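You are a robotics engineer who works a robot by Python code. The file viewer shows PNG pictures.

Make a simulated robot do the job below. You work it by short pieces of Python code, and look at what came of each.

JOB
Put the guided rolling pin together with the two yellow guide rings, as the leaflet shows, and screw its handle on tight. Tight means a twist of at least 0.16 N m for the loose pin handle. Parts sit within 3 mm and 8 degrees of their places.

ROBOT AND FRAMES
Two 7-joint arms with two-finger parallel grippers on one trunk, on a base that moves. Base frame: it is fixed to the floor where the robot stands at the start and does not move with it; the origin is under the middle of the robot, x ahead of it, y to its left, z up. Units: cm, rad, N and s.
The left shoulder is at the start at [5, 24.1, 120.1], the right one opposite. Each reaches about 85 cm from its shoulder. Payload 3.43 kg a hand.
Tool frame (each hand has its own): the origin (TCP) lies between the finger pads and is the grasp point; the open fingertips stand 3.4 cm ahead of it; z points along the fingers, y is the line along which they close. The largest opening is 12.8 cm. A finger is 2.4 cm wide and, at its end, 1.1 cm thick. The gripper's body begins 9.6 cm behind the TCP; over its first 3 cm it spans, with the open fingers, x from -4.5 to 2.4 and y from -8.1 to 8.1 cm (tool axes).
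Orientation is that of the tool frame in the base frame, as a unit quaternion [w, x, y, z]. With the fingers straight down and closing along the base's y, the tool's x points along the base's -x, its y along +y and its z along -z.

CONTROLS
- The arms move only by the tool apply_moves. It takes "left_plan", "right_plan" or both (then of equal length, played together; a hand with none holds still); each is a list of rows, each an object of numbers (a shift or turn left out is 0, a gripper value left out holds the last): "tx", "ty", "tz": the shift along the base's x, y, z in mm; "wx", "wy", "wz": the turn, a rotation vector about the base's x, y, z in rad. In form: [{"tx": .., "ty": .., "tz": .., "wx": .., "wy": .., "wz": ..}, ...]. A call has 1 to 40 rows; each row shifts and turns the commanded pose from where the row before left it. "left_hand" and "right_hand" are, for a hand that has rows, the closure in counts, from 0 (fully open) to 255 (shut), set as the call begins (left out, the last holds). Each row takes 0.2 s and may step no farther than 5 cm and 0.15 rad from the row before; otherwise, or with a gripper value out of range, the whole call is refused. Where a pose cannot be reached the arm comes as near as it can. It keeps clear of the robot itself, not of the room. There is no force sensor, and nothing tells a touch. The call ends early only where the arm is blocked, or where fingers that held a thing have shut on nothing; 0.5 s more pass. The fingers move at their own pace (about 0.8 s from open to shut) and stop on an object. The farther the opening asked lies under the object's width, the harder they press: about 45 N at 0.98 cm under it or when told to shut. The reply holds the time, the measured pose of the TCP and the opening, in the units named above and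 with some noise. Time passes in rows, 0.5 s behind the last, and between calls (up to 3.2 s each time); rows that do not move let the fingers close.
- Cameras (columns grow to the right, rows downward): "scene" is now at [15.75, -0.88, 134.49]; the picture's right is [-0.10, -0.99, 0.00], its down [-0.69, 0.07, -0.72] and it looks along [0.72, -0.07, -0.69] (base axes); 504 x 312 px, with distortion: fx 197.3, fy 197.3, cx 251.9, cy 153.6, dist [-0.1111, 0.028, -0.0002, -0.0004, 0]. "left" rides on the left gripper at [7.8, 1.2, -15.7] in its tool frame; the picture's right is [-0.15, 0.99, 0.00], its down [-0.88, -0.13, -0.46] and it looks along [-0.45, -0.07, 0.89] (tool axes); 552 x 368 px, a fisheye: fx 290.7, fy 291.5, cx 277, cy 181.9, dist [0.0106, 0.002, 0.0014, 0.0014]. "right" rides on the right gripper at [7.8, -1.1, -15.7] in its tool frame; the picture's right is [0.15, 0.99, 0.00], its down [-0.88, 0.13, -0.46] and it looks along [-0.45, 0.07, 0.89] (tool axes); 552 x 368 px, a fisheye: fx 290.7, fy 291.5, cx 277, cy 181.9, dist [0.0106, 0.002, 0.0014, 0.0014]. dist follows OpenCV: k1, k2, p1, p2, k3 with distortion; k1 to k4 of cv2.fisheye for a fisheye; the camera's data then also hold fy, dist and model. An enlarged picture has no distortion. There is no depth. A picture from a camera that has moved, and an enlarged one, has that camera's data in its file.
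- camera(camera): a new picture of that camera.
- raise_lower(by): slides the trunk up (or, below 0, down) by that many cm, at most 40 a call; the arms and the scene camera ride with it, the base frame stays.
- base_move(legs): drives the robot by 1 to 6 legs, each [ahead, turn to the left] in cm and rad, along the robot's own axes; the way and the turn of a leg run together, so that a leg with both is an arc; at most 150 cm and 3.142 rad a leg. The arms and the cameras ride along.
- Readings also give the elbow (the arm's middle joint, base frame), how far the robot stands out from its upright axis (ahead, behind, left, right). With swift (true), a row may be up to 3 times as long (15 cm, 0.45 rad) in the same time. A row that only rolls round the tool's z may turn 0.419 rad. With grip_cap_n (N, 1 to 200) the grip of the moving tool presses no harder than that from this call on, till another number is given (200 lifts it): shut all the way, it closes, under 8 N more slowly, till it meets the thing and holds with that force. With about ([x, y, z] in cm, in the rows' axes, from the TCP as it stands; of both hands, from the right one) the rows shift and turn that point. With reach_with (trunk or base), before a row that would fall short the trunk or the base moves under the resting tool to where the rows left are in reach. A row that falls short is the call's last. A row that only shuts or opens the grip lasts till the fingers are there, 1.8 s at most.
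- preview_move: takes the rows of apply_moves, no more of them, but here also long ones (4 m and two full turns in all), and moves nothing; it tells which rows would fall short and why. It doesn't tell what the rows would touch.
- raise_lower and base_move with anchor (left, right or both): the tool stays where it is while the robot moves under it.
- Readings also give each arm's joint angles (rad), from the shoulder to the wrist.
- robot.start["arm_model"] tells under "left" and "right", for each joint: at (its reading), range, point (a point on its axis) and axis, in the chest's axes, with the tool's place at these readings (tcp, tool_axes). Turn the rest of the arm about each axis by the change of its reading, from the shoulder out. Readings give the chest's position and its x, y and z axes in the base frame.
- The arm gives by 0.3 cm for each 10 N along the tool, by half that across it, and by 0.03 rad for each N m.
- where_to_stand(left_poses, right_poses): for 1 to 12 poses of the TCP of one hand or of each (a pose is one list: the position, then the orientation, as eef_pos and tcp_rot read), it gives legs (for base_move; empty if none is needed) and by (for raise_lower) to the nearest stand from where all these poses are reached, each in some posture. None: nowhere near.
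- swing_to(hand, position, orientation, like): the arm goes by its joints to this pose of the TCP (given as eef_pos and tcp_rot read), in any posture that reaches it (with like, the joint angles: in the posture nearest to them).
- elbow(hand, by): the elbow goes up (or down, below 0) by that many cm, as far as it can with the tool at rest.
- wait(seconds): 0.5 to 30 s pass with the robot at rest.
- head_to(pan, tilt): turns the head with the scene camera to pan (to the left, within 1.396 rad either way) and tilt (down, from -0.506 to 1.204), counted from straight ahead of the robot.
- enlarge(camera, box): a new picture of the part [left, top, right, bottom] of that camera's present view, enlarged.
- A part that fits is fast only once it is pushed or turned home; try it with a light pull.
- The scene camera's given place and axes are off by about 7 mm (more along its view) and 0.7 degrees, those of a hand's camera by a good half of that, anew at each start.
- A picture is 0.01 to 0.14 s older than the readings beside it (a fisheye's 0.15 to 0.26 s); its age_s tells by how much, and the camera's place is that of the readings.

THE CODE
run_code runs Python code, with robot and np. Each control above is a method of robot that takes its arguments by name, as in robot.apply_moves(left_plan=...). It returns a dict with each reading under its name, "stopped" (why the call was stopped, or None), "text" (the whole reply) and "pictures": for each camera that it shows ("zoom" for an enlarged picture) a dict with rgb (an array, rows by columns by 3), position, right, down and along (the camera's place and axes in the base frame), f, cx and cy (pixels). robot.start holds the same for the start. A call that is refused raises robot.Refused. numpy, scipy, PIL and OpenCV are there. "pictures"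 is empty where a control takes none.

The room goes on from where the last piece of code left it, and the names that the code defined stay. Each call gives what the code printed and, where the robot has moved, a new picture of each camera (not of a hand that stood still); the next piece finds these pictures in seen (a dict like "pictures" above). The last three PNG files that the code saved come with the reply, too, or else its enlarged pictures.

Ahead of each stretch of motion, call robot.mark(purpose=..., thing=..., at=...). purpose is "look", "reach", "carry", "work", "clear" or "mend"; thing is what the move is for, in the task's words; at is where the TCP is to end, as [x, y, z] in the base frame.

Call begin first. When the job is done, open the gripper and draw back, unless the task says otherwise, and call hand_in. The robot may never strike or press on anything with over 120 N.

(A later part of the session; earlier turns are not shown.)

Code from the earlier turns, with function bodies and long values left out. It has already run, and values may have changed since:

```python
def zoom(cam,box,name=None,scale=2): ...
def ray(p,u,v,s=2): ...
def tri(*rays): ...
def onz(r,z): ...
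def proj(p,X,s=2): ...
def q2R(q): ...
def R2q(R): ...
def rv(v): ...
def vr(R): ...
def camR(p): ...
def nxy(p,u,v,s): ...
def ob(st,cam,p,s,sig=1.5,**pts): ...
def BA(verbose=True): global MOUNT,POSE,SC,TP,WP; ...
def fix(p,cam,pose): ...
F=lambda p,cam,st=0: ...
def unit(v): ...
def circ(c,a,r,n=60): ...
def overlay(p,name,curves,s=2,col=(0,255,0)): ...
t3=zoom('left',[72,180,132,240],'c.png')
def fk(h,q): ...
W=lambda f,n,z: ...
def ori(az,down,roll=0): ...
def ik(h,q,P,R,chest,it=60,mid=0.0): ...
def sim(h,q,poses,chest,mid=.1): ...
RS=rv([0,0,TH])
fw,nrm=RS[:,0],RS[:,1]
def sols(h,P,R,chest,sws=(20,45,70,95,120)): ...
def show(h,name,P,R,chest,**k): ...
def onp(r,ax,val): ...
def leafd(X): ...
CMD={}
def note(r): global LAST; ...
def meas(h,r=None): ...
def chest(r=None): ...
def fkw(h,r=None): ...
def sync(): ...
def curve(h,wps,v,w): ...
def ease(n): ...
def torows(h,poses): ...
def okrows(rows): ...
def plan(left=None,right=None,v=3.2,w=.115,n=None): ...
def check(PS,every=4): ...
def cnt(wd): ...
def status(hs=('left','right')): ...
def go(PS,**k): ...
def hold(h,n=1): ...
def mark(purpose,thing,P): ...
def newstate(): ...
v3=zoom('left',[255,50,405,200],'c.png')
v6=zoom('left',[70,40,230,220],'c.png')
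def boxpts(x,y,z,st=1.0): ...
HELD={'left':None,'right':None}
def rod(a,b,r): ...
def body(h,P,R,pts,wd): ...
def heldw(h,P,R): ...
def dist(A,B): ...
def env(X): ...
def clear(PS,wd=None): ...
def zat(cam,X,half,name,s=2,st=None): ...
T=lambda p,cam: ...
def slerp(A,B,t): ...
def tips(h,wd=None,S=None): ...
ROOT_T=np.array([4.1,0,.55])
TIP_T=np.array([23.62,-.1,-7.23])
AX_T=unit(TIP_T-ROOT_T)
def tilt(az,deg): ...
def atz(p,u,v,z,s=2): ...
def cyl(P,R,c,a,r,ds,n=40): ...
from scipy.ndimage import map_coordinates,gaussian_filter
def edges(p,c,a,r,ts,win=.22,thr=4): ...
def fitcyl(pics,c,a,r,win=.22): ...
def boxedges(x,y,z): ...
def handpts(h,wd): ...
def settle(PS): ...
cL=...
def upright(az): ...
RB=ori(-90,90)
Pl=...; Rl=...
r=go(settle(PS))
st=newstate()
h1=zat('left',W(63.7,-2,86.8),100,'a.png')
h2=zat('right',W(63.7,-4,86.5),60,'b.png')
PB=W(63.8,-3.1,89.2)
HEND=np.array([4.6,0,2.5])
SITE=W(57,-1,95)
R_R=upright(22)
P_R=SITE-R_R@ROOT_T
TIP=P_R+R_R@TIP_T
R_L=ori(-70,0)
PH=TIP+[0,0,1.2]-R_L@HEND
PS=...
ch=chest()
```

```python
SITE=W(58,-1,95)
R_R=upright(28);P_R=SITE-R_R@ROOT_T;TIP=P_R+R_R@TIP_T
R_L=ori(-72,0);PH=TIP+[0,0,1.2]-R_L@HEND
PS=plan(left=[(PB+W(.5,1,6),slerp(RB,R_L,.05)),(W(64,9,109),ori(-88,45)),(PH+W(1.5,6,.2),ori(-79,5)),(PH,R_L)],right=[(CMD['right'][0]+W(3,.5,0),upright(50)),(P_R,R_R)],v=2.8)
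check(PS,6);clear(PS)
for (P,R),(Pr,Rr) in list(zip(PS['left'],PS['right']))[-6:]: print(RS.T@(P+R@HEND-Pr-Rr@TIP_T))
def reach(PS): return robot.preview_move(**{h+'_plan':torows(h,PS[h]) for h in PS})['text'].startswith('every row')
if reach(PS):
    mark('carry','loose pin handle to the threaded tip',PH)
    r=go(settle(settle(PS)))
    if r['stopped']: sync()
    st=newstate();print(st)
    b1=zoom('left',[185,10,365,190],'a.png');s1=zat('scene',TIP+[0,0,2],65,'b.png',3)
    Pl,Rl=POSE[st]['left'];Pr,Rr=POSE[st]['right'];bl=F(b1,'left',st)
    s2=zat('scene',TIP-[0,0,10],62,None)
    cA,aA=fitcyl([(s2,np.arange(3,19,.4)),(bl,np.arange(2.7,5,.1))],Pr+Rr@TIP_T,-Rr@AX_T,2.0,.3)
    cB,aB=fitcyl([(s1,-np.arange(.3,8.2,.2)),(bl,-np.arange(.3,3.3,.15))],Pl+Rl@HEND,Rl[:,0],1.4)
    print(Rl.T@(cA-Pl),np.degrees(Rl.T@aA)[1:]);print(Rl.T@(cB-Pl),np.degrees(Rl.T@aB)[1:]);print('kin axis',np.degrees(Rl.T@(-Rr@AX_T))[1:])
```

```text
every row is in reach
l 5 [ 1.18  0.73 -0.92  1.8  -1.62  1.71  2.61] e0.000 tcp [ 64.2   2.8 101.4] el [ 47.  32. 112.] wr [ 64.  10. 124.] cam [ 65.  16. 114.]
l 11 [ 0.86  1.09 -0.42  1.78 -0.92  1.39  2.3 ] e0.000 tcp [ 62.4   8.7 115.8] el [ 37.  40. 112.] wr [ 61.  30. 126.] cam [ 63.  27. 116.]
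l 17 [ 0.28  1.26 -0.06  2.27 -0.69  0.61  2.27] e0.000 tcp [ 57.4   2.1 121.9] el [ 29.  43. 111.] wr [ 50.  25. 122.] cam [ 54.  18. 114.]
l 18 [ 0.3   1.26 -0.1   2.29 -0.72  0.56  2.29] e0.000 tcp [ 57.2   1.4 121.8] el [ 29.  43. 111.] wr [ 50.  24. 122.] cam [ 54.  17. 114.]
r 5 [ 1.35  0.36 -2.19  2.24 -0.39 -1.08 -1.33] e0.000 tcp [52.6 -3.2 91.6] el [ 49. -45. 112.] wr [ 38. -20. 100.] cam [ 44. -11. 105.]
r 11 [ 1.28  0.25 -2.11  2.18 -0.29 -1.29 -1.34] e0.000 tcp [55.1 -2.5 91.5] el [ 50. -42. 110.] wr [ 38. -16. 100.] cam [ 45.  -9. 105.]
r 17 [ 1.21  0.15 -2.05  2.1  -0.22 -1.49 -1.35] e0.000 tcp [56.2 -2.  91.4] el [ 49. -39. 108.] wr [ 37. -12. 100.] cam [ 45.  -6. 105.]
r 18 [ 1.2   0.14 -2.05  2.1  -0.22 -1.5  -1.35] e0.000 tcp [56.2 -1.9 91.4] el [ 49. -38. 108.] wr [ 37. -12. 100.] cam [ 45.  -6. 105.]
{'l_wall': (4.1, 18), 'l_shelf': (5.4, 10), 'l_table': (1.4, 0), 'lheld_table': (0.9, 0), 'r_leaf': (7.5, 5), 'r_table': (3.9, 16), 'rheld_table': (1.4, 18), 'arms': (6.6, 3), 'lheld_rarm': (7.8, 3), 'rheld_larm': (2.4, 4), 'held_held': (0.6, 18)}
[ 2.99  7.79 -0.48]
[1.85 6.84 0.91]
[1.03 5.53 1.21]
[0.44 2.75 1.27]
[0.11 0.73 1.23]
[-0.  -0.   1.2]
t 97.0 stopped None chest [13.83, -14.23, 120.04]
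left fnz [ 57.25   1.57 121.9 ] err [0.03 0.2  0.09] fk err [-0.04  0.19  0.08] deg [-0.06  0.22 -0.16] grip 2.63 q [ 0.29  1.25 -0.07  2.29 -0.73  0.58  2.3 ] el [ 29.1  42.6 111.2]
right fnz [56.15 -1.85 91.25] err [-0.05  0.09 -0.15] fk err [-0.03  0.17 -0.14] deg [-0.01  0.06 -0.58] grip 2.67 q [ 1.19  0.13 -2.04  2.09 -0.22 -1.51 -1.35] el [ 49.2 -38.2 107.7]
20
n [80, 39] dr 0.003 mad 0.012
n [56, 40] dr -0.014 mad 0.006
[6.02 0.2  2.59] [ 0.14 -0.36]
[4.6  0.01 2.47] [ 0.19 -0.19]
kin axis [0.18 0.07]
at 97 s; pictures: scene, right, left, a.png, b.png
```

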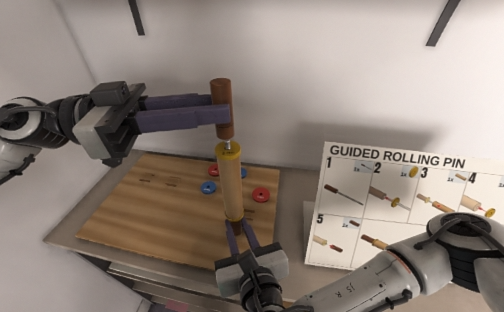

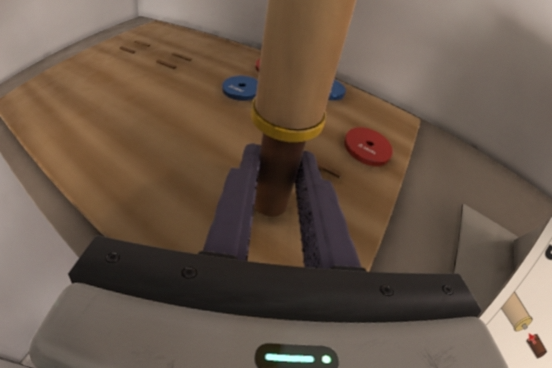

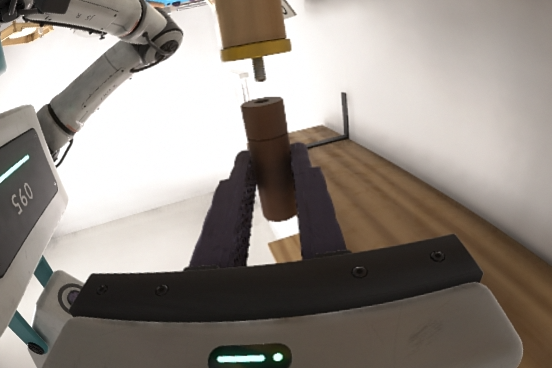

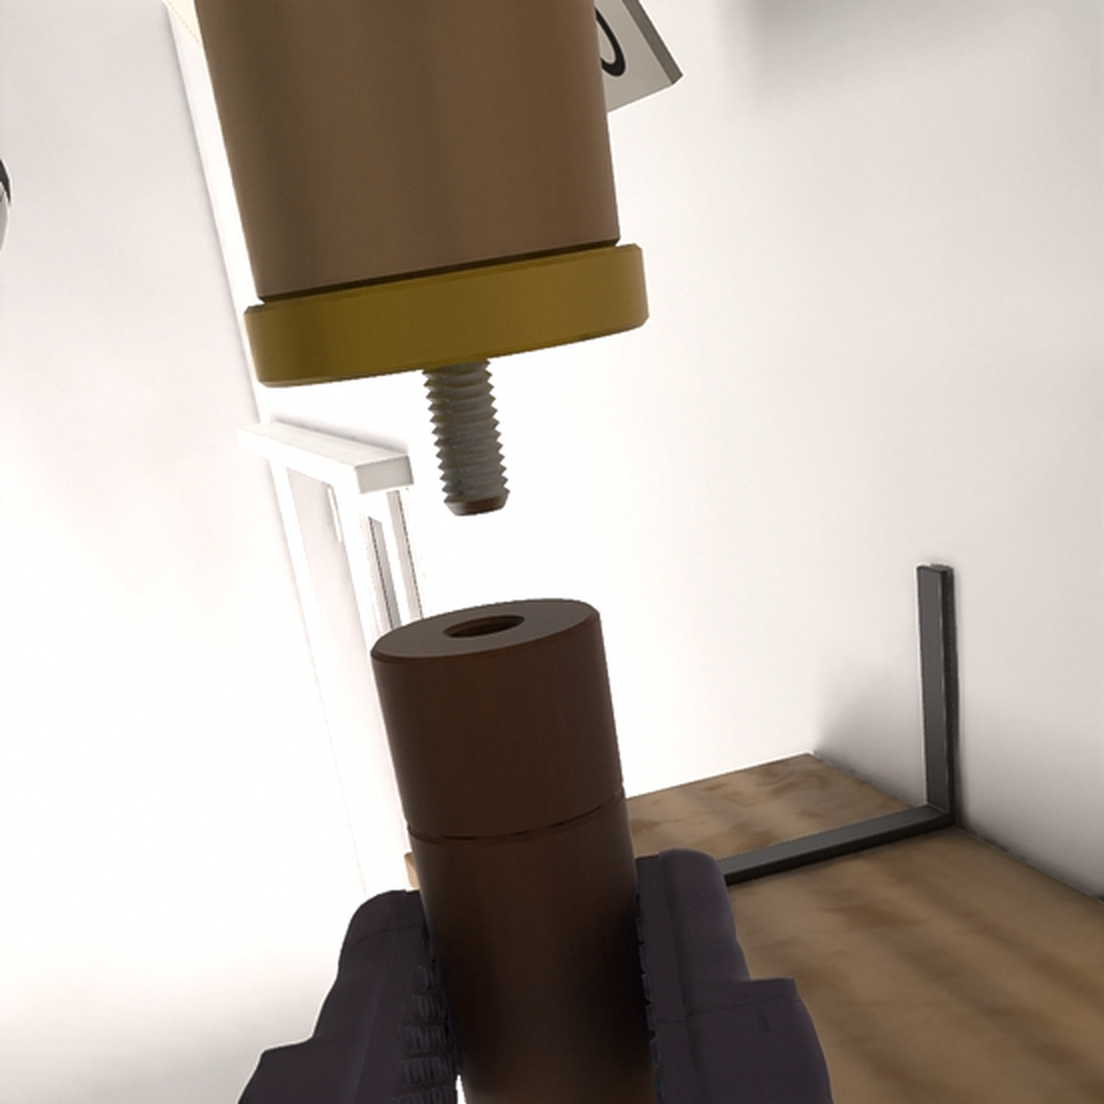

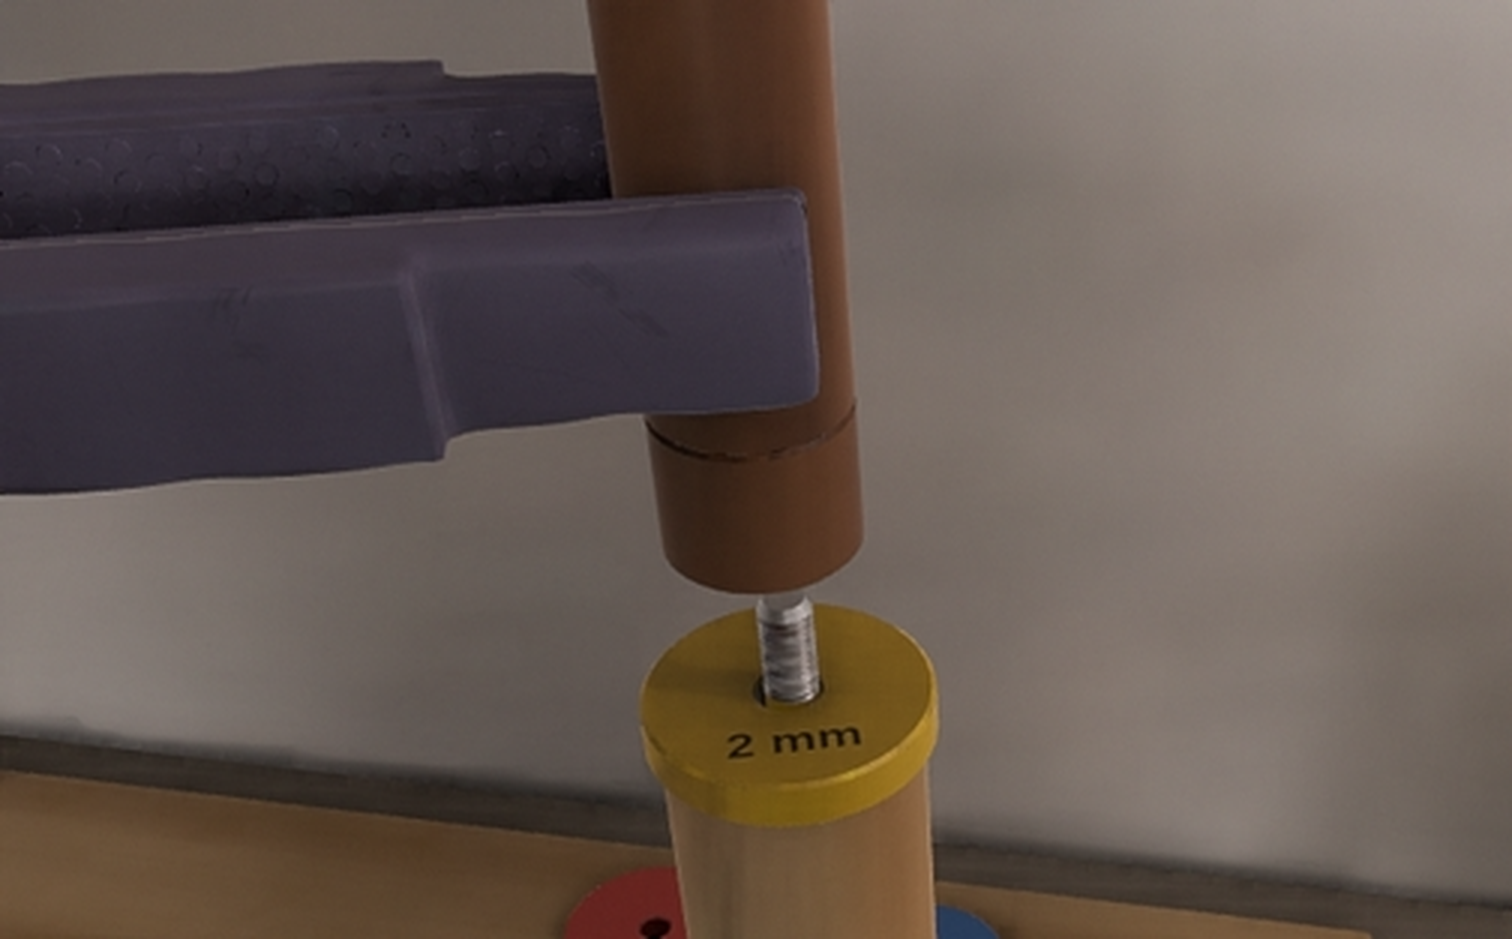

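```python
Xt,e=tri(ray(bl,479,510),ray(s1,784,597,3));tipL=Rl.T@(Xt-Pl);HEND=atz(b1,484,626,2.47);print(tipL,e,HEND)
def line(p,X):
    U=np.array([proj(p,x,1) for x in X]);return np.array([map_coordinates(p['rgb'][...,k].astype(float),U[:,::-1].T,order=1) for k in range(3)]).T
def sidegap(name='a.png',yz=(0,2.47)):
    p=T(zoom('left',[205,20,325,140],name),'left');xs=np.arange(3.5,9.5,.01)
    c=np.mean([line(p,np.c_[xs,xs*0+yz[0]+dy,xs*0+yz[1]-2.2]) for dy in(-.1,0,.1)],0);m=(c[:,2]<.38*c[:,1])&(c[:,1]>.72*c[:,0])
    xr=np.median(xs[m]);xs2=np.arange(1.4,3.2,.005);c=np.mean([line(p,np.c_[xs2,xs2*0+dy,xs2*0+2.47-1.4]) for dy in(-.2,-.1,0,.1,.2)],0).sum(1);xg=xs2[gaussian_filter(c,4).argmin()]
    return xr,xg,m.sum()
g0=sidegap(None,(tipL[1],tipL[2]));print(g0)
GROOVE=HEND[0]-g0[1];PROT=g0[0]-.4-tipL[0];print('groove',GROOVE,'protrusion',PROT)
def rep(name='a.png'):
    xr,xg,n=sidegap(name);print('ring face %.2f handle end %.2f gap %.2f'%(xr-.4,xg+GROOVE,xr-.4-xg-GROOVE),n);return xr-.4-xg-GROOVE
lat=(tipL+Rl.T@(cA-Pl))/2-HEND;g=tipL[0]-HEND[0];lat[0]=0;print(lat,g)
P0=CMD['left'][0]+Rl@lat+g*aA;R=CMD['left'][1]
mark('work','loose pin handle onto the thread',P0+.5*aA)
go(settle({'left':[(P0+t*aA,R) for t in(-.9,-.5,-.2,.05,.3,.45)]}),grip_cap_n=14);status(('right',))
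rep();s1=zat('scene',TIP,30,'b.png')
```

```text
[5.95 0.17 2.66] [0.01 0.01] [4.66 0.01 2.47]
(np.float64(8.009999999999904), np.float64(1.4), np.int64(79))
groove 3.2612037535206757 protrusion 1.6570692546563928
[0.   0.17 0.16] 1.2917269918228351
t 98.6 stopped None chest [13.82, -14.24, 120.04]
left fnz [ 57.33   1.38 120.04] err [-0.11  0.09 -0.03] fk err [-0.14  0.08  0.06] deg [ 0.01  0.18 -0.22] grip 2.66 q [ 0.24  1.23 -0.08  2.29 -0.74  0.58  2.25] el [ 28.8  42.4 110.1]
t 98.6 stopped None chest [13.82, -14.24, 120.04]
right fnz [56.14 -1.84 91.27] err [-0.06  0.09 -0.13] fk err [-0.01  0.12 -0.14] deg [ 0.02  0.07 -0.42] grip 2.67 q [ 1.19  0.13 -2.04  2.09 -0.22 -1.51 -1.35] el [ 49.2 -38.2 107.7]
ring face 5.87 handle end 4.66 gap 1.21 79
at 99 s; pictures: scene, left, a.png, b.png
```

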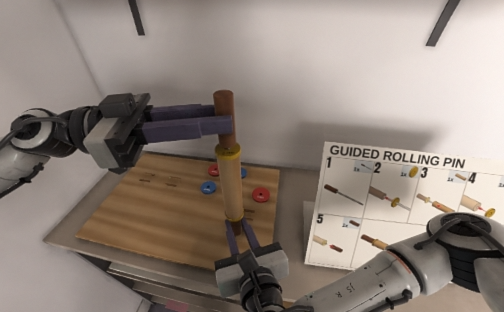

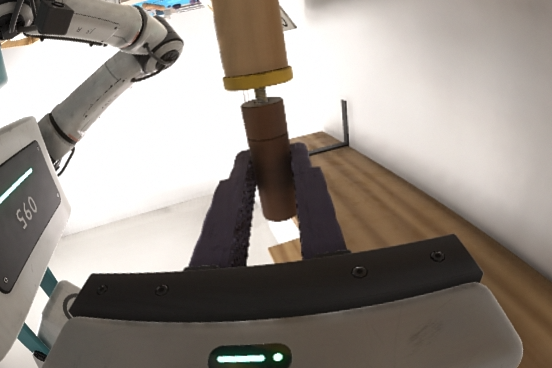

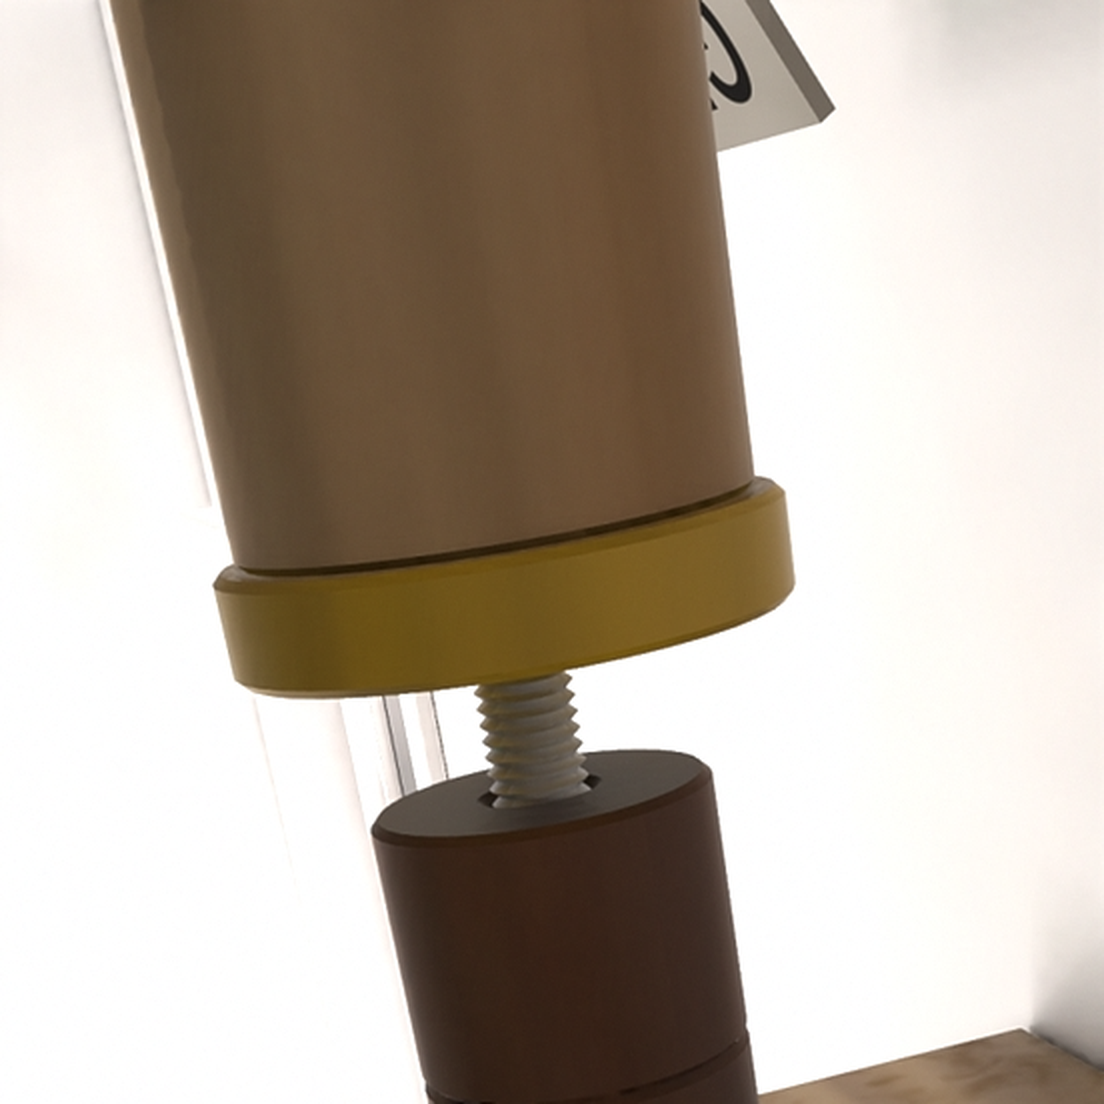

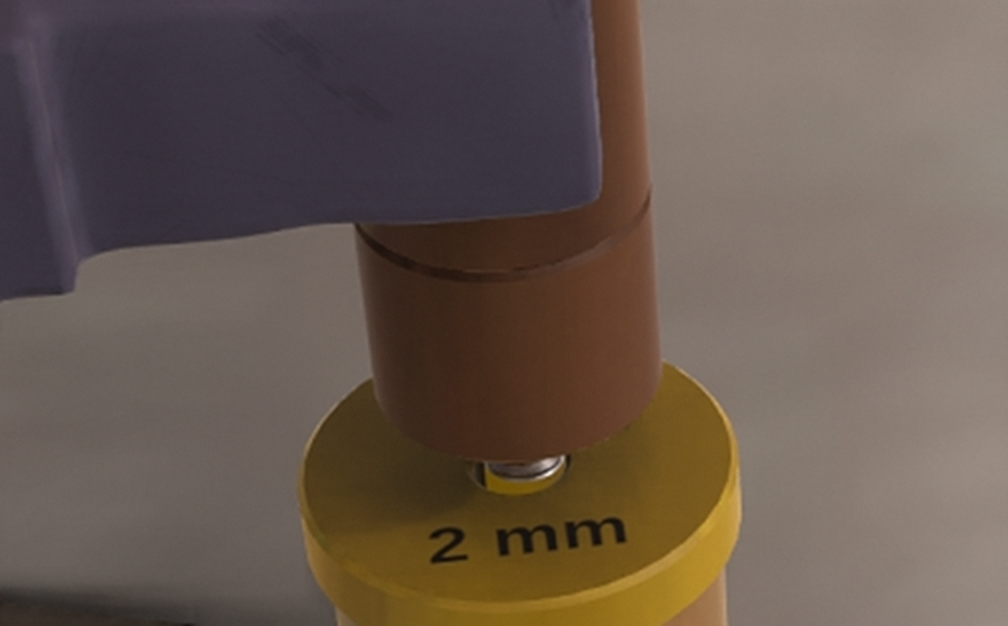

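```python
def sidegap(name='a.png',yz=(0,2.47)):
    p=T(zoom('left',[205,20,325,140],name),'left');xs=np.arange(3.5,9.5,.01)
    c=np.mean([line(p,np.c_[xs,xs*0+yz[0]+dy,xs*0+yz[1]-2.2]) for dy in(-.1,0,.1)],0);m=(c[:,2]<.38*c[:,1])&(c[:,1]>.72*c[:,0])
    xr=np.median(xs[m]);xs2=np.arange(1.4,3.2,.005);c=np.mean([line(p,np.c_[xs2,xs2*0+dy,xs2*0+2.47-np.sqrt(1.96-dy*dy)]) for dy in np.linspace(-.8,.8,17)],0).sum(1)
    xg=xs2[20:-20][(gaussian_filter(c,4)-gaussian_filter(c,25))[20:-20].argmin()]
    return xr,xg,m.sum()
g0=sidegap(None);GROOVE=HEND[0]-g0[1];print(GROOVE)
t=.45
while t<1.7:
    t+=.3
    r=go(settle({'left':[(P0+t*aA,R)]}));gp=rep();print('cmd depth',t,'true depth',PROT-gp,'right z',meas('right')[0][2])
    if t-(PROT-gp)>.09 or r['stopped']: break
s1=zat('scene',TIP,30,'b.png')
```

```text
2.171203753520699
t 99.0 stopped None chest [13.83, -14.23, 120.04]
left fnz [ 57.3    1.34 119.92] err [-0.14  0.05  0.15] fk err [-0.07  0.1   0.12] deg [-0.1   0.15 -0.1 ] grip 2.66 q [ 0.23  1.22 -0.08  2.29 -0.74  0.58  2.24] el [ 28.7  42.2 110.1]
ring face 5.70 handle end 4.66 gap 1.04 79
cmd depth 0.75 true depth 0.6182730081771242 right z 91.25
at 99 s; pictures: scene, left, a.png, b.png
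```

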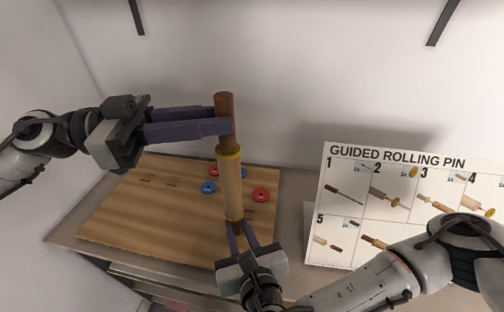

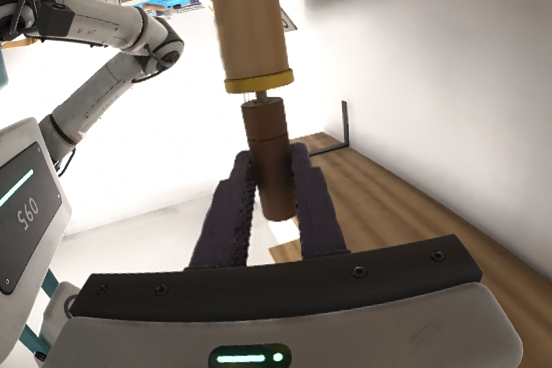

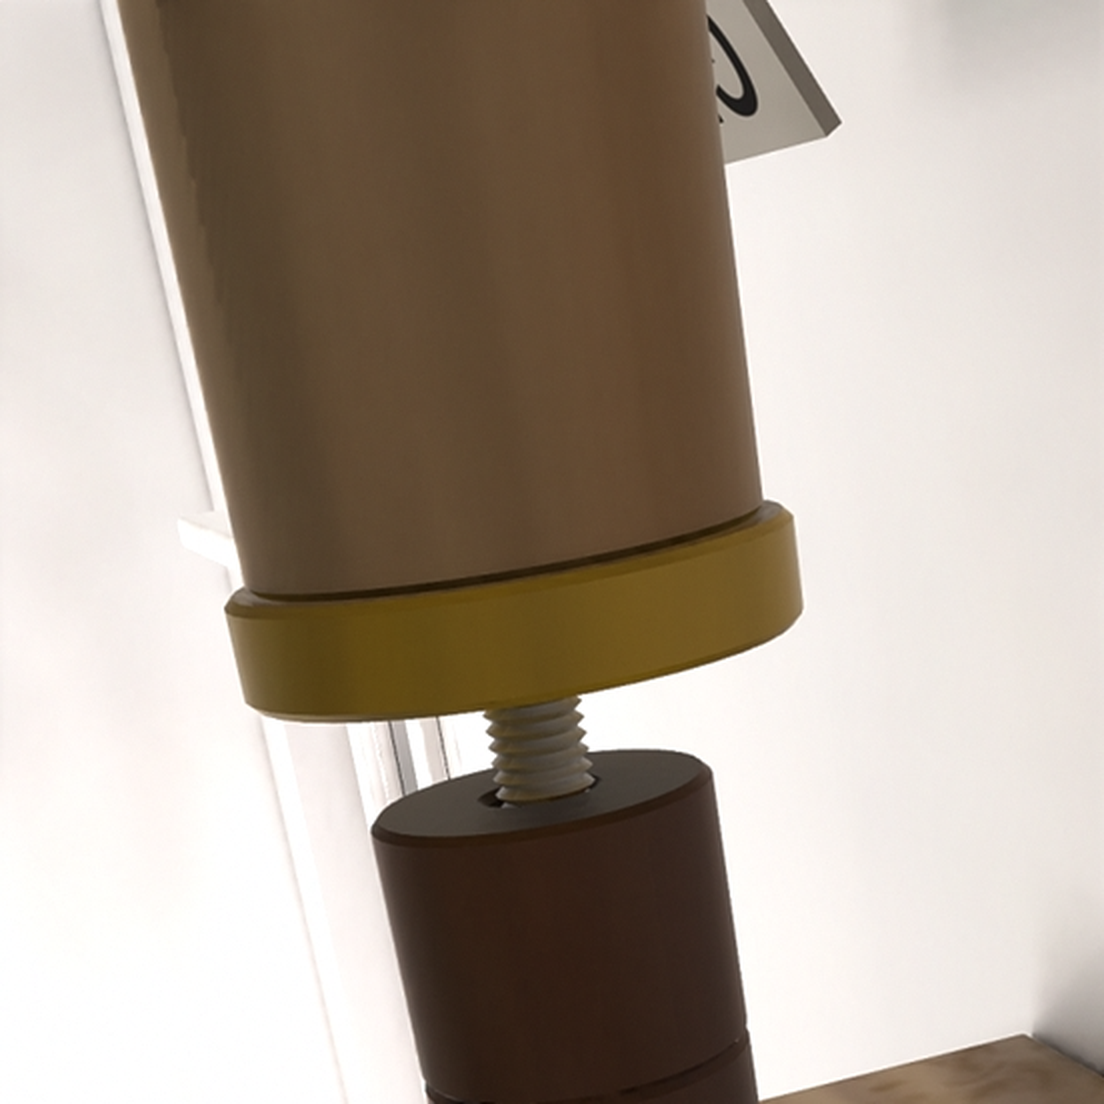

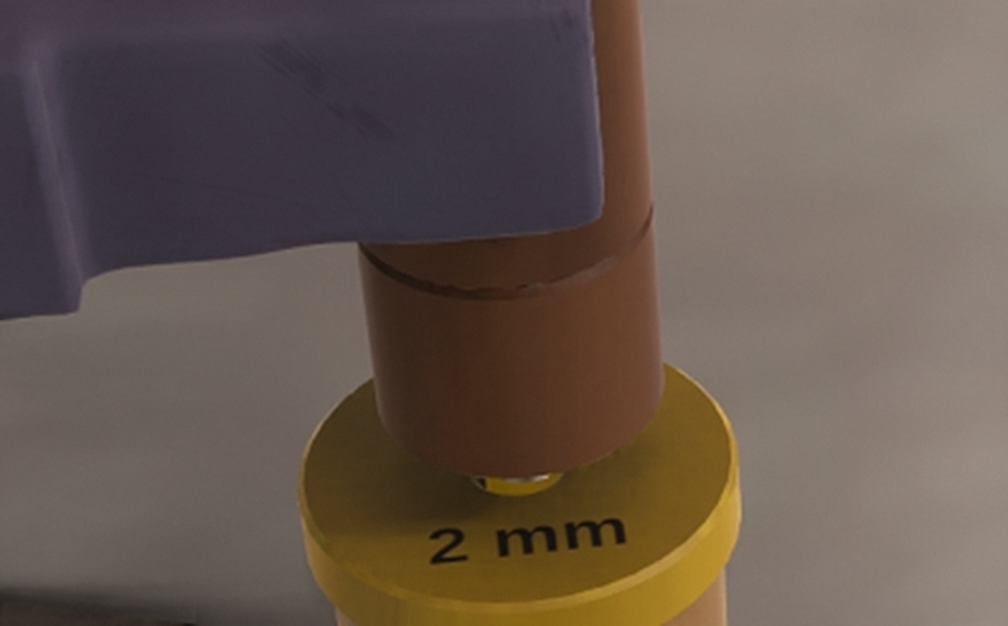

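```python
t+=.2
r=go(settle(settle({'left':[(P0+t*aA,R)]})));gp=rep();print('cmd depth',t,'true depth',PROT-gp);status(('right',))
while t<1.7 and t-(PROT-gp)<.17:
    t+=.25
    r=go(settle(settle({'left':[(P0+t*aA,R)]})));gp=rep();print('cmd depth',t,'true depth',PROT-gp,'right z',meas('right')[0][2])
```

```text
t 99.7 stopped None chest [13.82, -14.24, 120.04]
left fnz [ 57.43   1.32 119.62] err [-0.01  0.03  0.05] fk err [-0.06  0.1   0.06] deg [ 0.04  0.07 -0.1 ] grip 2.66 q [ 0.22  1.22 -0.07  2.29 -0.74  0.58  2.23] el [ 28.7  42.3 109.9]
ring face 5.31 handle end 4.66 gap 0.65 81
cmd depth 0.95 true depth 1.0082730081771158
t 99.7 stopped None chest [13.82, -14.24, 120.04]
right fnz [56.14 -1.83 91.28] err [-0.07  0.1  -0.12] fk err [-0.03  0.15 -0.16] deg [-0.04  0.15 -0.57] grip 2.67 q [ 1.19  0.13 -2.04  2.09 -0.22 -1.51 -1.35] el [ 49.2 -38.2 107.7]
t 100.5 stopped None chest [13.82, -14.24, 120.04]
left fnz [ 57.32   1.24 119.42] err [-0.11 -0.05  0.1 ] fk err [-0.06  0.14  0.15] deg [ 0.07 -0.04 -0.22] grip 2.66 q [ 0.21  1.22 -0.07  2.29 -0.74  0.58  2.22] el [ 28.4  42.5 110. ]
ring face 5.23 handle end 4.67 gap 0.57 80
cmd depth 1.2 true depth 1.0882730081771141 right z 91.17
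t 101.3 stopped None chest [13.82, -14.24, 120.04]
left fnz [ 57.39   1.31 119.36] err [-0.04  0.01  0.29] fk err [-0.06  0.09  0.28] deg [-0.22 -0.06 -0.05] grip 2.66 q [ 0.21  1.21 -0.07  2.29 -0.74  0.58  2.22] el [ 28.3  42.5 109.5]
ring face 5.22 handle end 4.66 gap 0.56 80
cmd depth 1.45 true depth 1.093273008177114 right z 91.04
at 101 s; pictures: scene, left, a.png
```

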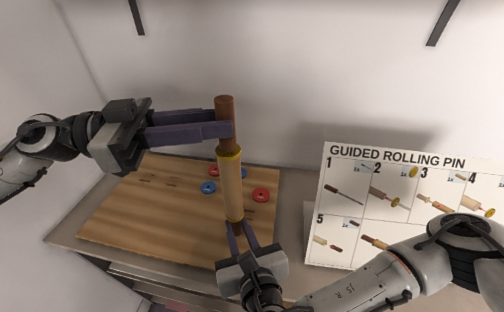

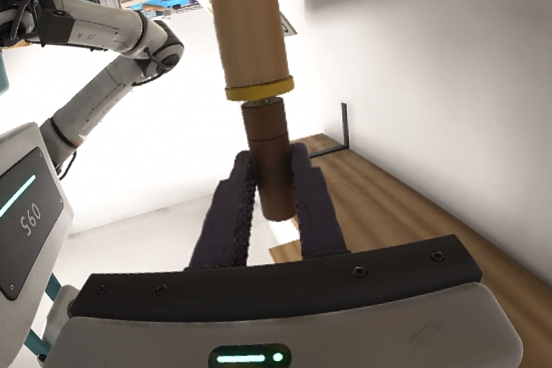

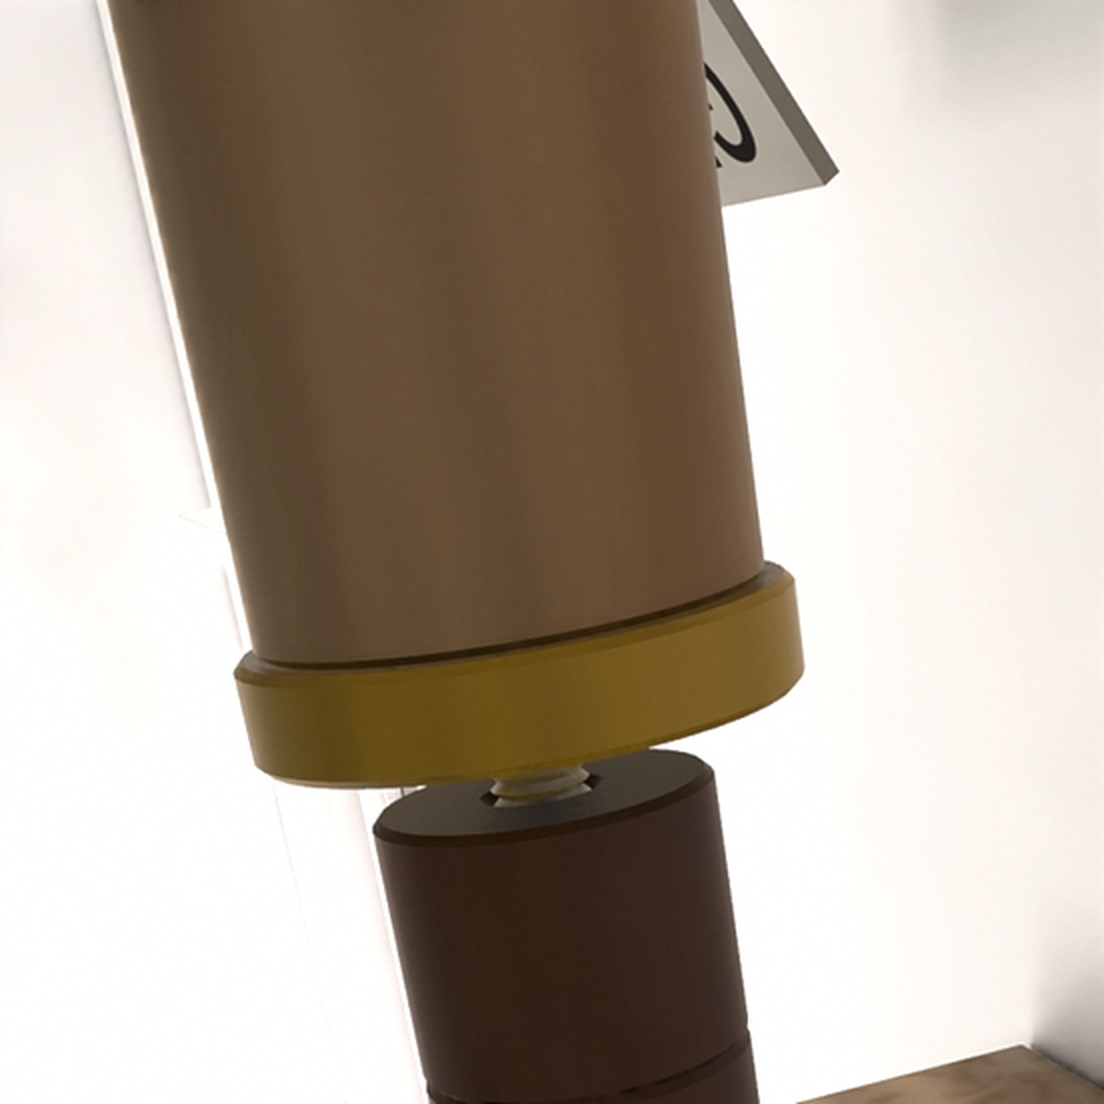

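```python
C0=P0+R@HEND;Rside=R
def side(a,t): Ra=rv(aA*np.radians(a))@Rside;return C0+t*aA-Ra@HEND,Ra
PS={'left':[side(42*s,1.33) for s in ease(9)]}
check(PS,3);clear(PS)
mark('work','loose pin handle (first turn on the thread)',PS['left'][-1][0])
r=go(settle(PS));status(('right',));gp=rep()
HELD['left']=None
HELD['right']=np.vstack([rod(ROOT_T,ROOT_T-AX_T*7.1,1.4),rod(ROOT_T+AX_T*2,ROOT_T+AX_T*17.5,2.2),rod(ROOT_T+AX_T*20.5,ROOT_T+AX_T*27.1,1.4)])
# pin axis in the right hand's commanded frame
Pr0,Rr0=CMD['right'];Pl0,Rl0=CMD['left']
GP_L=np.array([0,0,2.47]);GP_R=Rr0.T@(Pl0+Rl0@GP_L-Pr0);AXC=-Rr0.T@aA;print(GP_R,AXC,ROOT_T+AX_T*24.7)
TL=tilt(108,31);R_R=TL@upright(42);P_R=W(56.5,-3.5,95.3)-R_R@ROOT_T
def frame(z,xh):
    z=unit(z);x=unit(xh-z*(xh@z));return np.c_[x,np.cross(z,x),z]
def regrip(s,azend=-76):
    Rr=slerp(Rr0,R_R,s);Pr=Pr0+(P_R-Pr0)*s;up=Rr@AXC
    k=np.cross([0,0,1],up);Tm=rv(unit(k)*np.arcsin(np.linalg.norm(k)))
    Rl=Tm@ori(-114+(azend+114)*s*s,90*s)
    Rl=rv(vr(Rl0@(rv(np.cross([0,0,1],Rr0@AXC))@ori(-114,0)).T)*(1-s))@Rl
    return (Pr+Rr@GP_R-Rl@[0,0,2.47-.3*s],Rl),(Pr,Rr)
ss=ease(14);PS={'left':[regrip(s)[0] for s in ss],'right':[regrip(s)[1] for s in ss]}
print([okrows(torows(h,PS[h])) for h in PS]);check(PS,2);clear(PS,dict(left=5.4))
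```

```text
every row is in reach
l 2 [ 0.43  1.07 -0.22  2.09 -0.69  0.88  2.15] e0.000 tcp [ 57.9   1.4 119.2] el [ 32.  40. 107.] wr [ 55.  25. 119.] cam [ 58.  18. 111.]
l 5 [ 0.75  0.84 -0.41  1.73 -0.62  1.34  2.09] e0.000 tcp [ 58.8   1.4 119.2] el [ 40.  35. 106.] wr [ 64.  24. 119.] cam [ 64.  17. 111.]
l 8 [ 0.88  0.72 -0.49  1.53 -0.6   1.56  2.06] e0.000 tcp [ 59.2   1.2 119.2] el [ 43.  32. 106.] wr [ 69.  23. 119.] cam [ 67.  15. 111.]
{'l_wall': (4.9, 0), 'r_table': (3.9, 0), 'rheld_table': (1.4, 8), 'rheld_larm': (1.9, 8), 'held_held': (-1.5, 8)}
t 103.4 stopped None chest [13.83, -14.25, 120.04]
left fnz [ 59.22   1.2  119.58] err [ 0.   -0.01  0.4 ] fk err [-0.12  0.05  0.15] deg [-0.08  0.15 -0.34] grip 2.66 q [ 0.89  0.73 -0.5   1.54 -0.58  1.56  2.06] el [ 43.5  32.7 106.2]
t 103.4 stopped None chest [13.83, -14.25, 120.04]
right fnz [56.3  -1.84 91.17] err [ 0.1   0.1  -0.23] fk err [ 0.03  0.15 -0.23] deg [-0.13  0.46 -0.42] grip 2.67 q [ 1.19  0.13 -2.04  2.09 -0.21 -1.5  -1.35] el [ 49.4 -38.1 107.8]
ring face 5.16 handle end 4.64 gap 0.53 82
[26.64  0.02 -8.25] [ 0.93  0.   -0.37] [27.04 -0.12 -8.59]
[True, True]
every row is in reach
l 1 [ 0.93  0.76 -0.51  1.55 -0.62  1.59  2.06] e0.000 tcp [ 58.9   2.  119.4] el [ 44.  33. 107.] wr [ 68.  24. 121.] cam [ 67.  17. 112.]
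l 3 [ 1.    0.85 -0.5   1.63 -0.7   1.61  2.1 ] e0.000 tcp [ 58.    3.7 119.8] el [ 43.  35. 110.] wr [ 66.  25. 126.] cam [ 66.  19. 116.]
l 5 [ 1.05  0.97 -0.49  1.76 -0.79  1.59  2.18] e0.000 tcp [ 56.8   5.3 119.9] el [ 41.  38. 112.] wr [ 62.  26. 130.] cam [ 64.  22. 120.]
l 7 [ 1.09  1.1  -0.49  1.92 -0.89  1.55  2.33] e0.000 tcp [ 55.5   6.8 119.7] el [ 38.  40. 115.] wr [ 57.  26. 134.] cam [ 60.  24. 123.]
l 9 [ 1.18  1.19 -0.51  2.06 -0.99  1.56  2.56] e0.000 tcp [ 54.1   8.1 119.1] el [ 37.  41. 117.] wr [ 52.  24. 136.] cam [ 55.  25. 125.]
l 11 [ 1.31  1.18 -0.58  2.14 -1.07  1.65  2.86] e0.000 tcp [ 53.    9.1 118.3] el [ 37.  41. 118.] wr [ 49.  22. 138.] cam [ 51.  25. 127.]
l 13 [ 1.36  1.16 -0.61  2.15 -1.09  1.71  2.98] e0.000 tcp [ 52.5   9.4 117.9] el [ 38.  41. 119.] wr [ 49.  21. 138.] cam [ 50.  25. 128.]
r 1 [ 1.22  0.15 -2.05  2.11 -0.2  -1.5  -1.38] e0.000 tcp [56.2 -2.3 91.5] el [ 50. -39. 109.] wr [ 37. -13. 100.] cam [ 45.  -6. 105.]
r 3 [ 1.27  0.16 -2.06  2.15 -0.15 -1.49 -1.45] e0.000 tcp [56.  -3.  91.7] el [ 50. -39. 110.] wr [ 37. -13. 101.] cam [ 45.  -6. 106.]
r 5 [ 1.32  0.17 -2.08  2.18 -0.1  -1.49 -1.53] e0.000 tcp [55.9 -3.8 91.9] el [ 50. -39. 111.] wr [ 37. -14. 102.] cam [ 45.  -6. 106.]
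r 7 [ 1.37  0.17 -2.1   2.21 -0.04 -1.49 -1.6 ] e0.000 tcp [55.8 -4.6 92.1] el [ 51. -40. 113.] wr [ 37. -15. 103.] cam [ 44.  -6. 106.]
r 9 [ 1.42  0.18 -2.11  2.24  0.01 -1.48 -1.67] e0.000 tcp [55.7 -5.5 92.3] el [ 51. -40. 114.] wr [ 37. -15. 104.] cam [ 44.  -6. 106.]
r 11 [ 1.47  0.18 -2.13  2.26  0.07 -1.48 -1.74] e0.000 tcp [55.6 -6.2 92.5] el [ 51. -40. 116.] wr [ 37. -16. 104.] cam [ 44.  -6. 106.]
r 13 [ 1.49  0.18 -2.13  2.27  0.09 -1.48 -1.77] e0.000 tcp [55.5 -6.5 92.6] el [ 51. -40. 116.] wr [ 37. -16. 105.] cam [ 44.  -6. 106.]
{'l_wall': (5.5, 10), 'l_shelf': (1.3, 6), 'r_leaf': (8.8, 4), 'r_table': (3.7, 8), 'rheld_table': (1.4, 0), 'rheld_larm': (1.1, 13)}
at 103 s; pictures: scene, left, a.png
```

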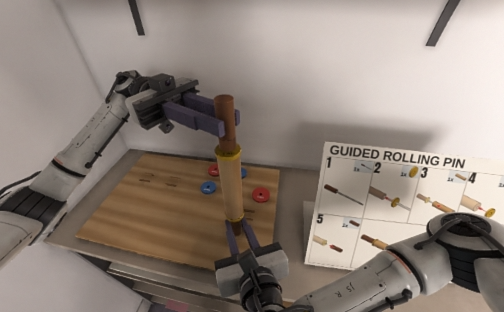

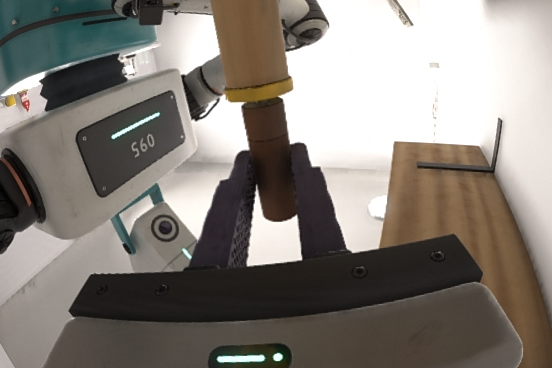

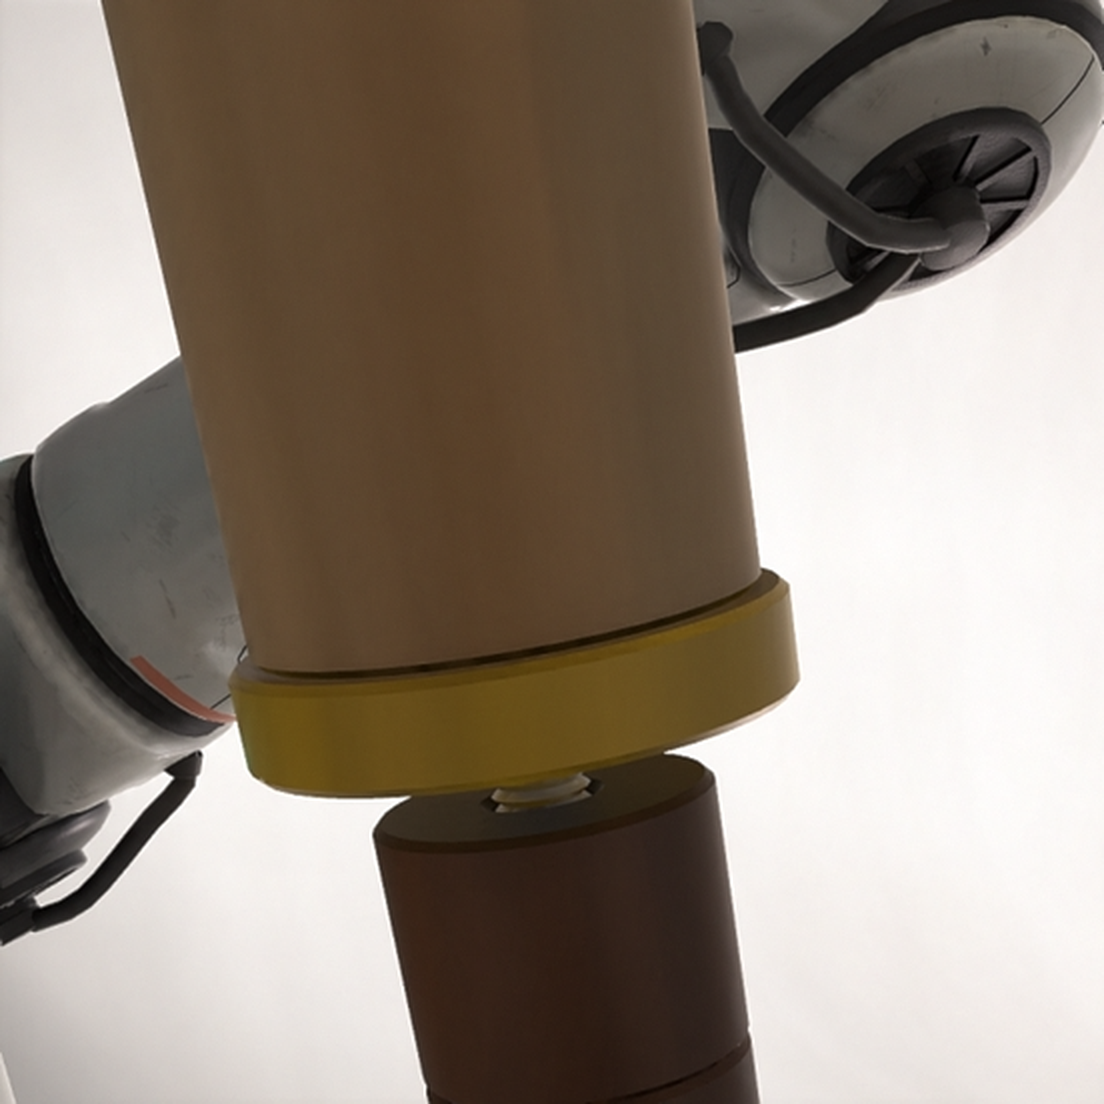

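```python
GP_R=GP_R+.25*AXC
def regrip(s,azend=-81):
    Rr=slerp(Rr0,R_R,s);Pr=Pr0+(P_R-Pr0)*s;up=Rr@AXC
    k=np.cross([0,0,1],up);Tm=rv(unit(k)*np.arcsin(np.linalg.norm(k)))
    Rl=Tm@ori(-114+(azend+114)*(1-(1-s)**2),90*s**1.15)
    Rl=rv(vr(Rl0@(rv(np.cross([0,0,1],Rr0@AXC))@ori(-114,0)).T)*(1-s))@Rl
    return (Pr+Rr@GP_R-Rl@[0,0,2.47-.3*s],Rl),(Pr,Rr)
ss=ease(14);PS={'left':[regrip(s)[0] for s in ss],'right':[regrip(s)[1] for s in ss]}
print([okrows(torows(h,PS[h])) for h in PS]);check(PS,3);clear(PS,dict(left=5.4))
mark('reach','loose pin handle (end-on grip for screwing)',PS['left'][-1][0])
go(hold('left'),left_hand=cnt(5.4))
gp=rep();s1=zat('scene',TIP+[0,0,2],45,'b.png')
```

```text
[True, True]
every row is in reach
l 2 [ 0.83  0.89 -0.43  1.72 -0.64  1.42  2.1 ] e0.000 tcp [ 58.2   2.9 119.7] el [ 40.  36. 108.] wr [ 64.  26. 122.] cam [ 64.  19. 113.]
l 5 [ 0.82  1.17 -0.37  1.96 -0.75  1.28  2.28] e0.000 tcp [ 56.4   5.5 119.9] el [ 35.  41. 113.] wr [ 57.  28. 128.] cam [ 59.  23. 118.]
l 8 [ 1.01  1.28 -0.42  2.09 -0.91  1.37  2.57] e0.000 tcp [ 54.6   7.7 119.5] el [ 33.  43. 116.] wr [ 52.  26. 134.] cam [ 54.  25. 123.]
l 11 [ 1.28  1.18 -0.53  2.14 -1.07  1.66  2.85] e0.000 tcp [ 52.9   9.2 118.5] el [ 37.  41. 118.] wr [ 49.  22. 138.] cam [ 51.  25. 127.]
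l 13 [ 1.34  1.14 -0.57  2.15 -1.1   1.74  2.9 ] e0.000 tcp [ 52.5   9.5 118.1] el [ 38.  41. 118.] wr [ 49.  21. 138.] cam [ 51.  25. 128.]
r 2 [ 1.24  0.15 -2.06  2.13 -0.18 -1.49 -1.42] e0.000 tcp [56.1 -2.6 91.6] el [ 50. -39. 109.] wr [ 37. -13. 101.] cam [ 45.  -6. 105.]
r 5 [ 1.32  0.17 -2.08  2.18 -0.1  -1.49 -1.53] e0.000 tcp [55.9 -3.8 91.9] el [ 50. -39. 111.] wr [ 37. -14. 102.] cam [ 45.  -6. 106.]
r 8 [ 1.4   0.18 -2.1   2.22 -0.01 -1.49 -1.64] e0.000 tcp [55.7 -5.  92.2] el [ 51. -40. 114.] wr [ 37. -15. 103.] cam [ 44.  -6. 106.]
r 11 [ 1.47  0.18 -2.13  2.26  0.07 -1.48 -1.74] e0.000 tcp [55.6 -6.2 92.5] el [ 51. -40. 116.] wr [ 37. -16. 104.] cam [ 44.  -6. 106.]
r 13 [ 1.49  0.18 -2.13  2.27  0.09 -1.48 -1.77] e0.000 tcp [55.5 -6.5 92.6] el [ 51. -40. 116.] wr [ 37. -16. 105.] cam [ 44.  -6. 106.]
{'l_wall': (4.3, 8), 'l_shelf': (6.1, 5), 'r_leaf': (8.8, 4), 'r_table': (3.7, 8), 'rheld_table': (1.4, 0), 'rheld_larm': (1.1, 13)}
t 104.2 stopped None chest [13.82, -14.24, 120.04]
left fnz [ 59.16   1.27 119.28] err [-0.06  0.05  0.1 ] fk err [-0.09  0.03  0.05] deg [-0.01  0.2  -0.26] grip 5.44 q [ 0.89  0.72 -0.5   1.53 -0.58  1.56  2.06] el [ 43.4  32.5 106. ]
ring face 4.87 handle end 4.64 gap 0.24 80
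at 104 s; pictures: scene, left, a.png, b.png
```

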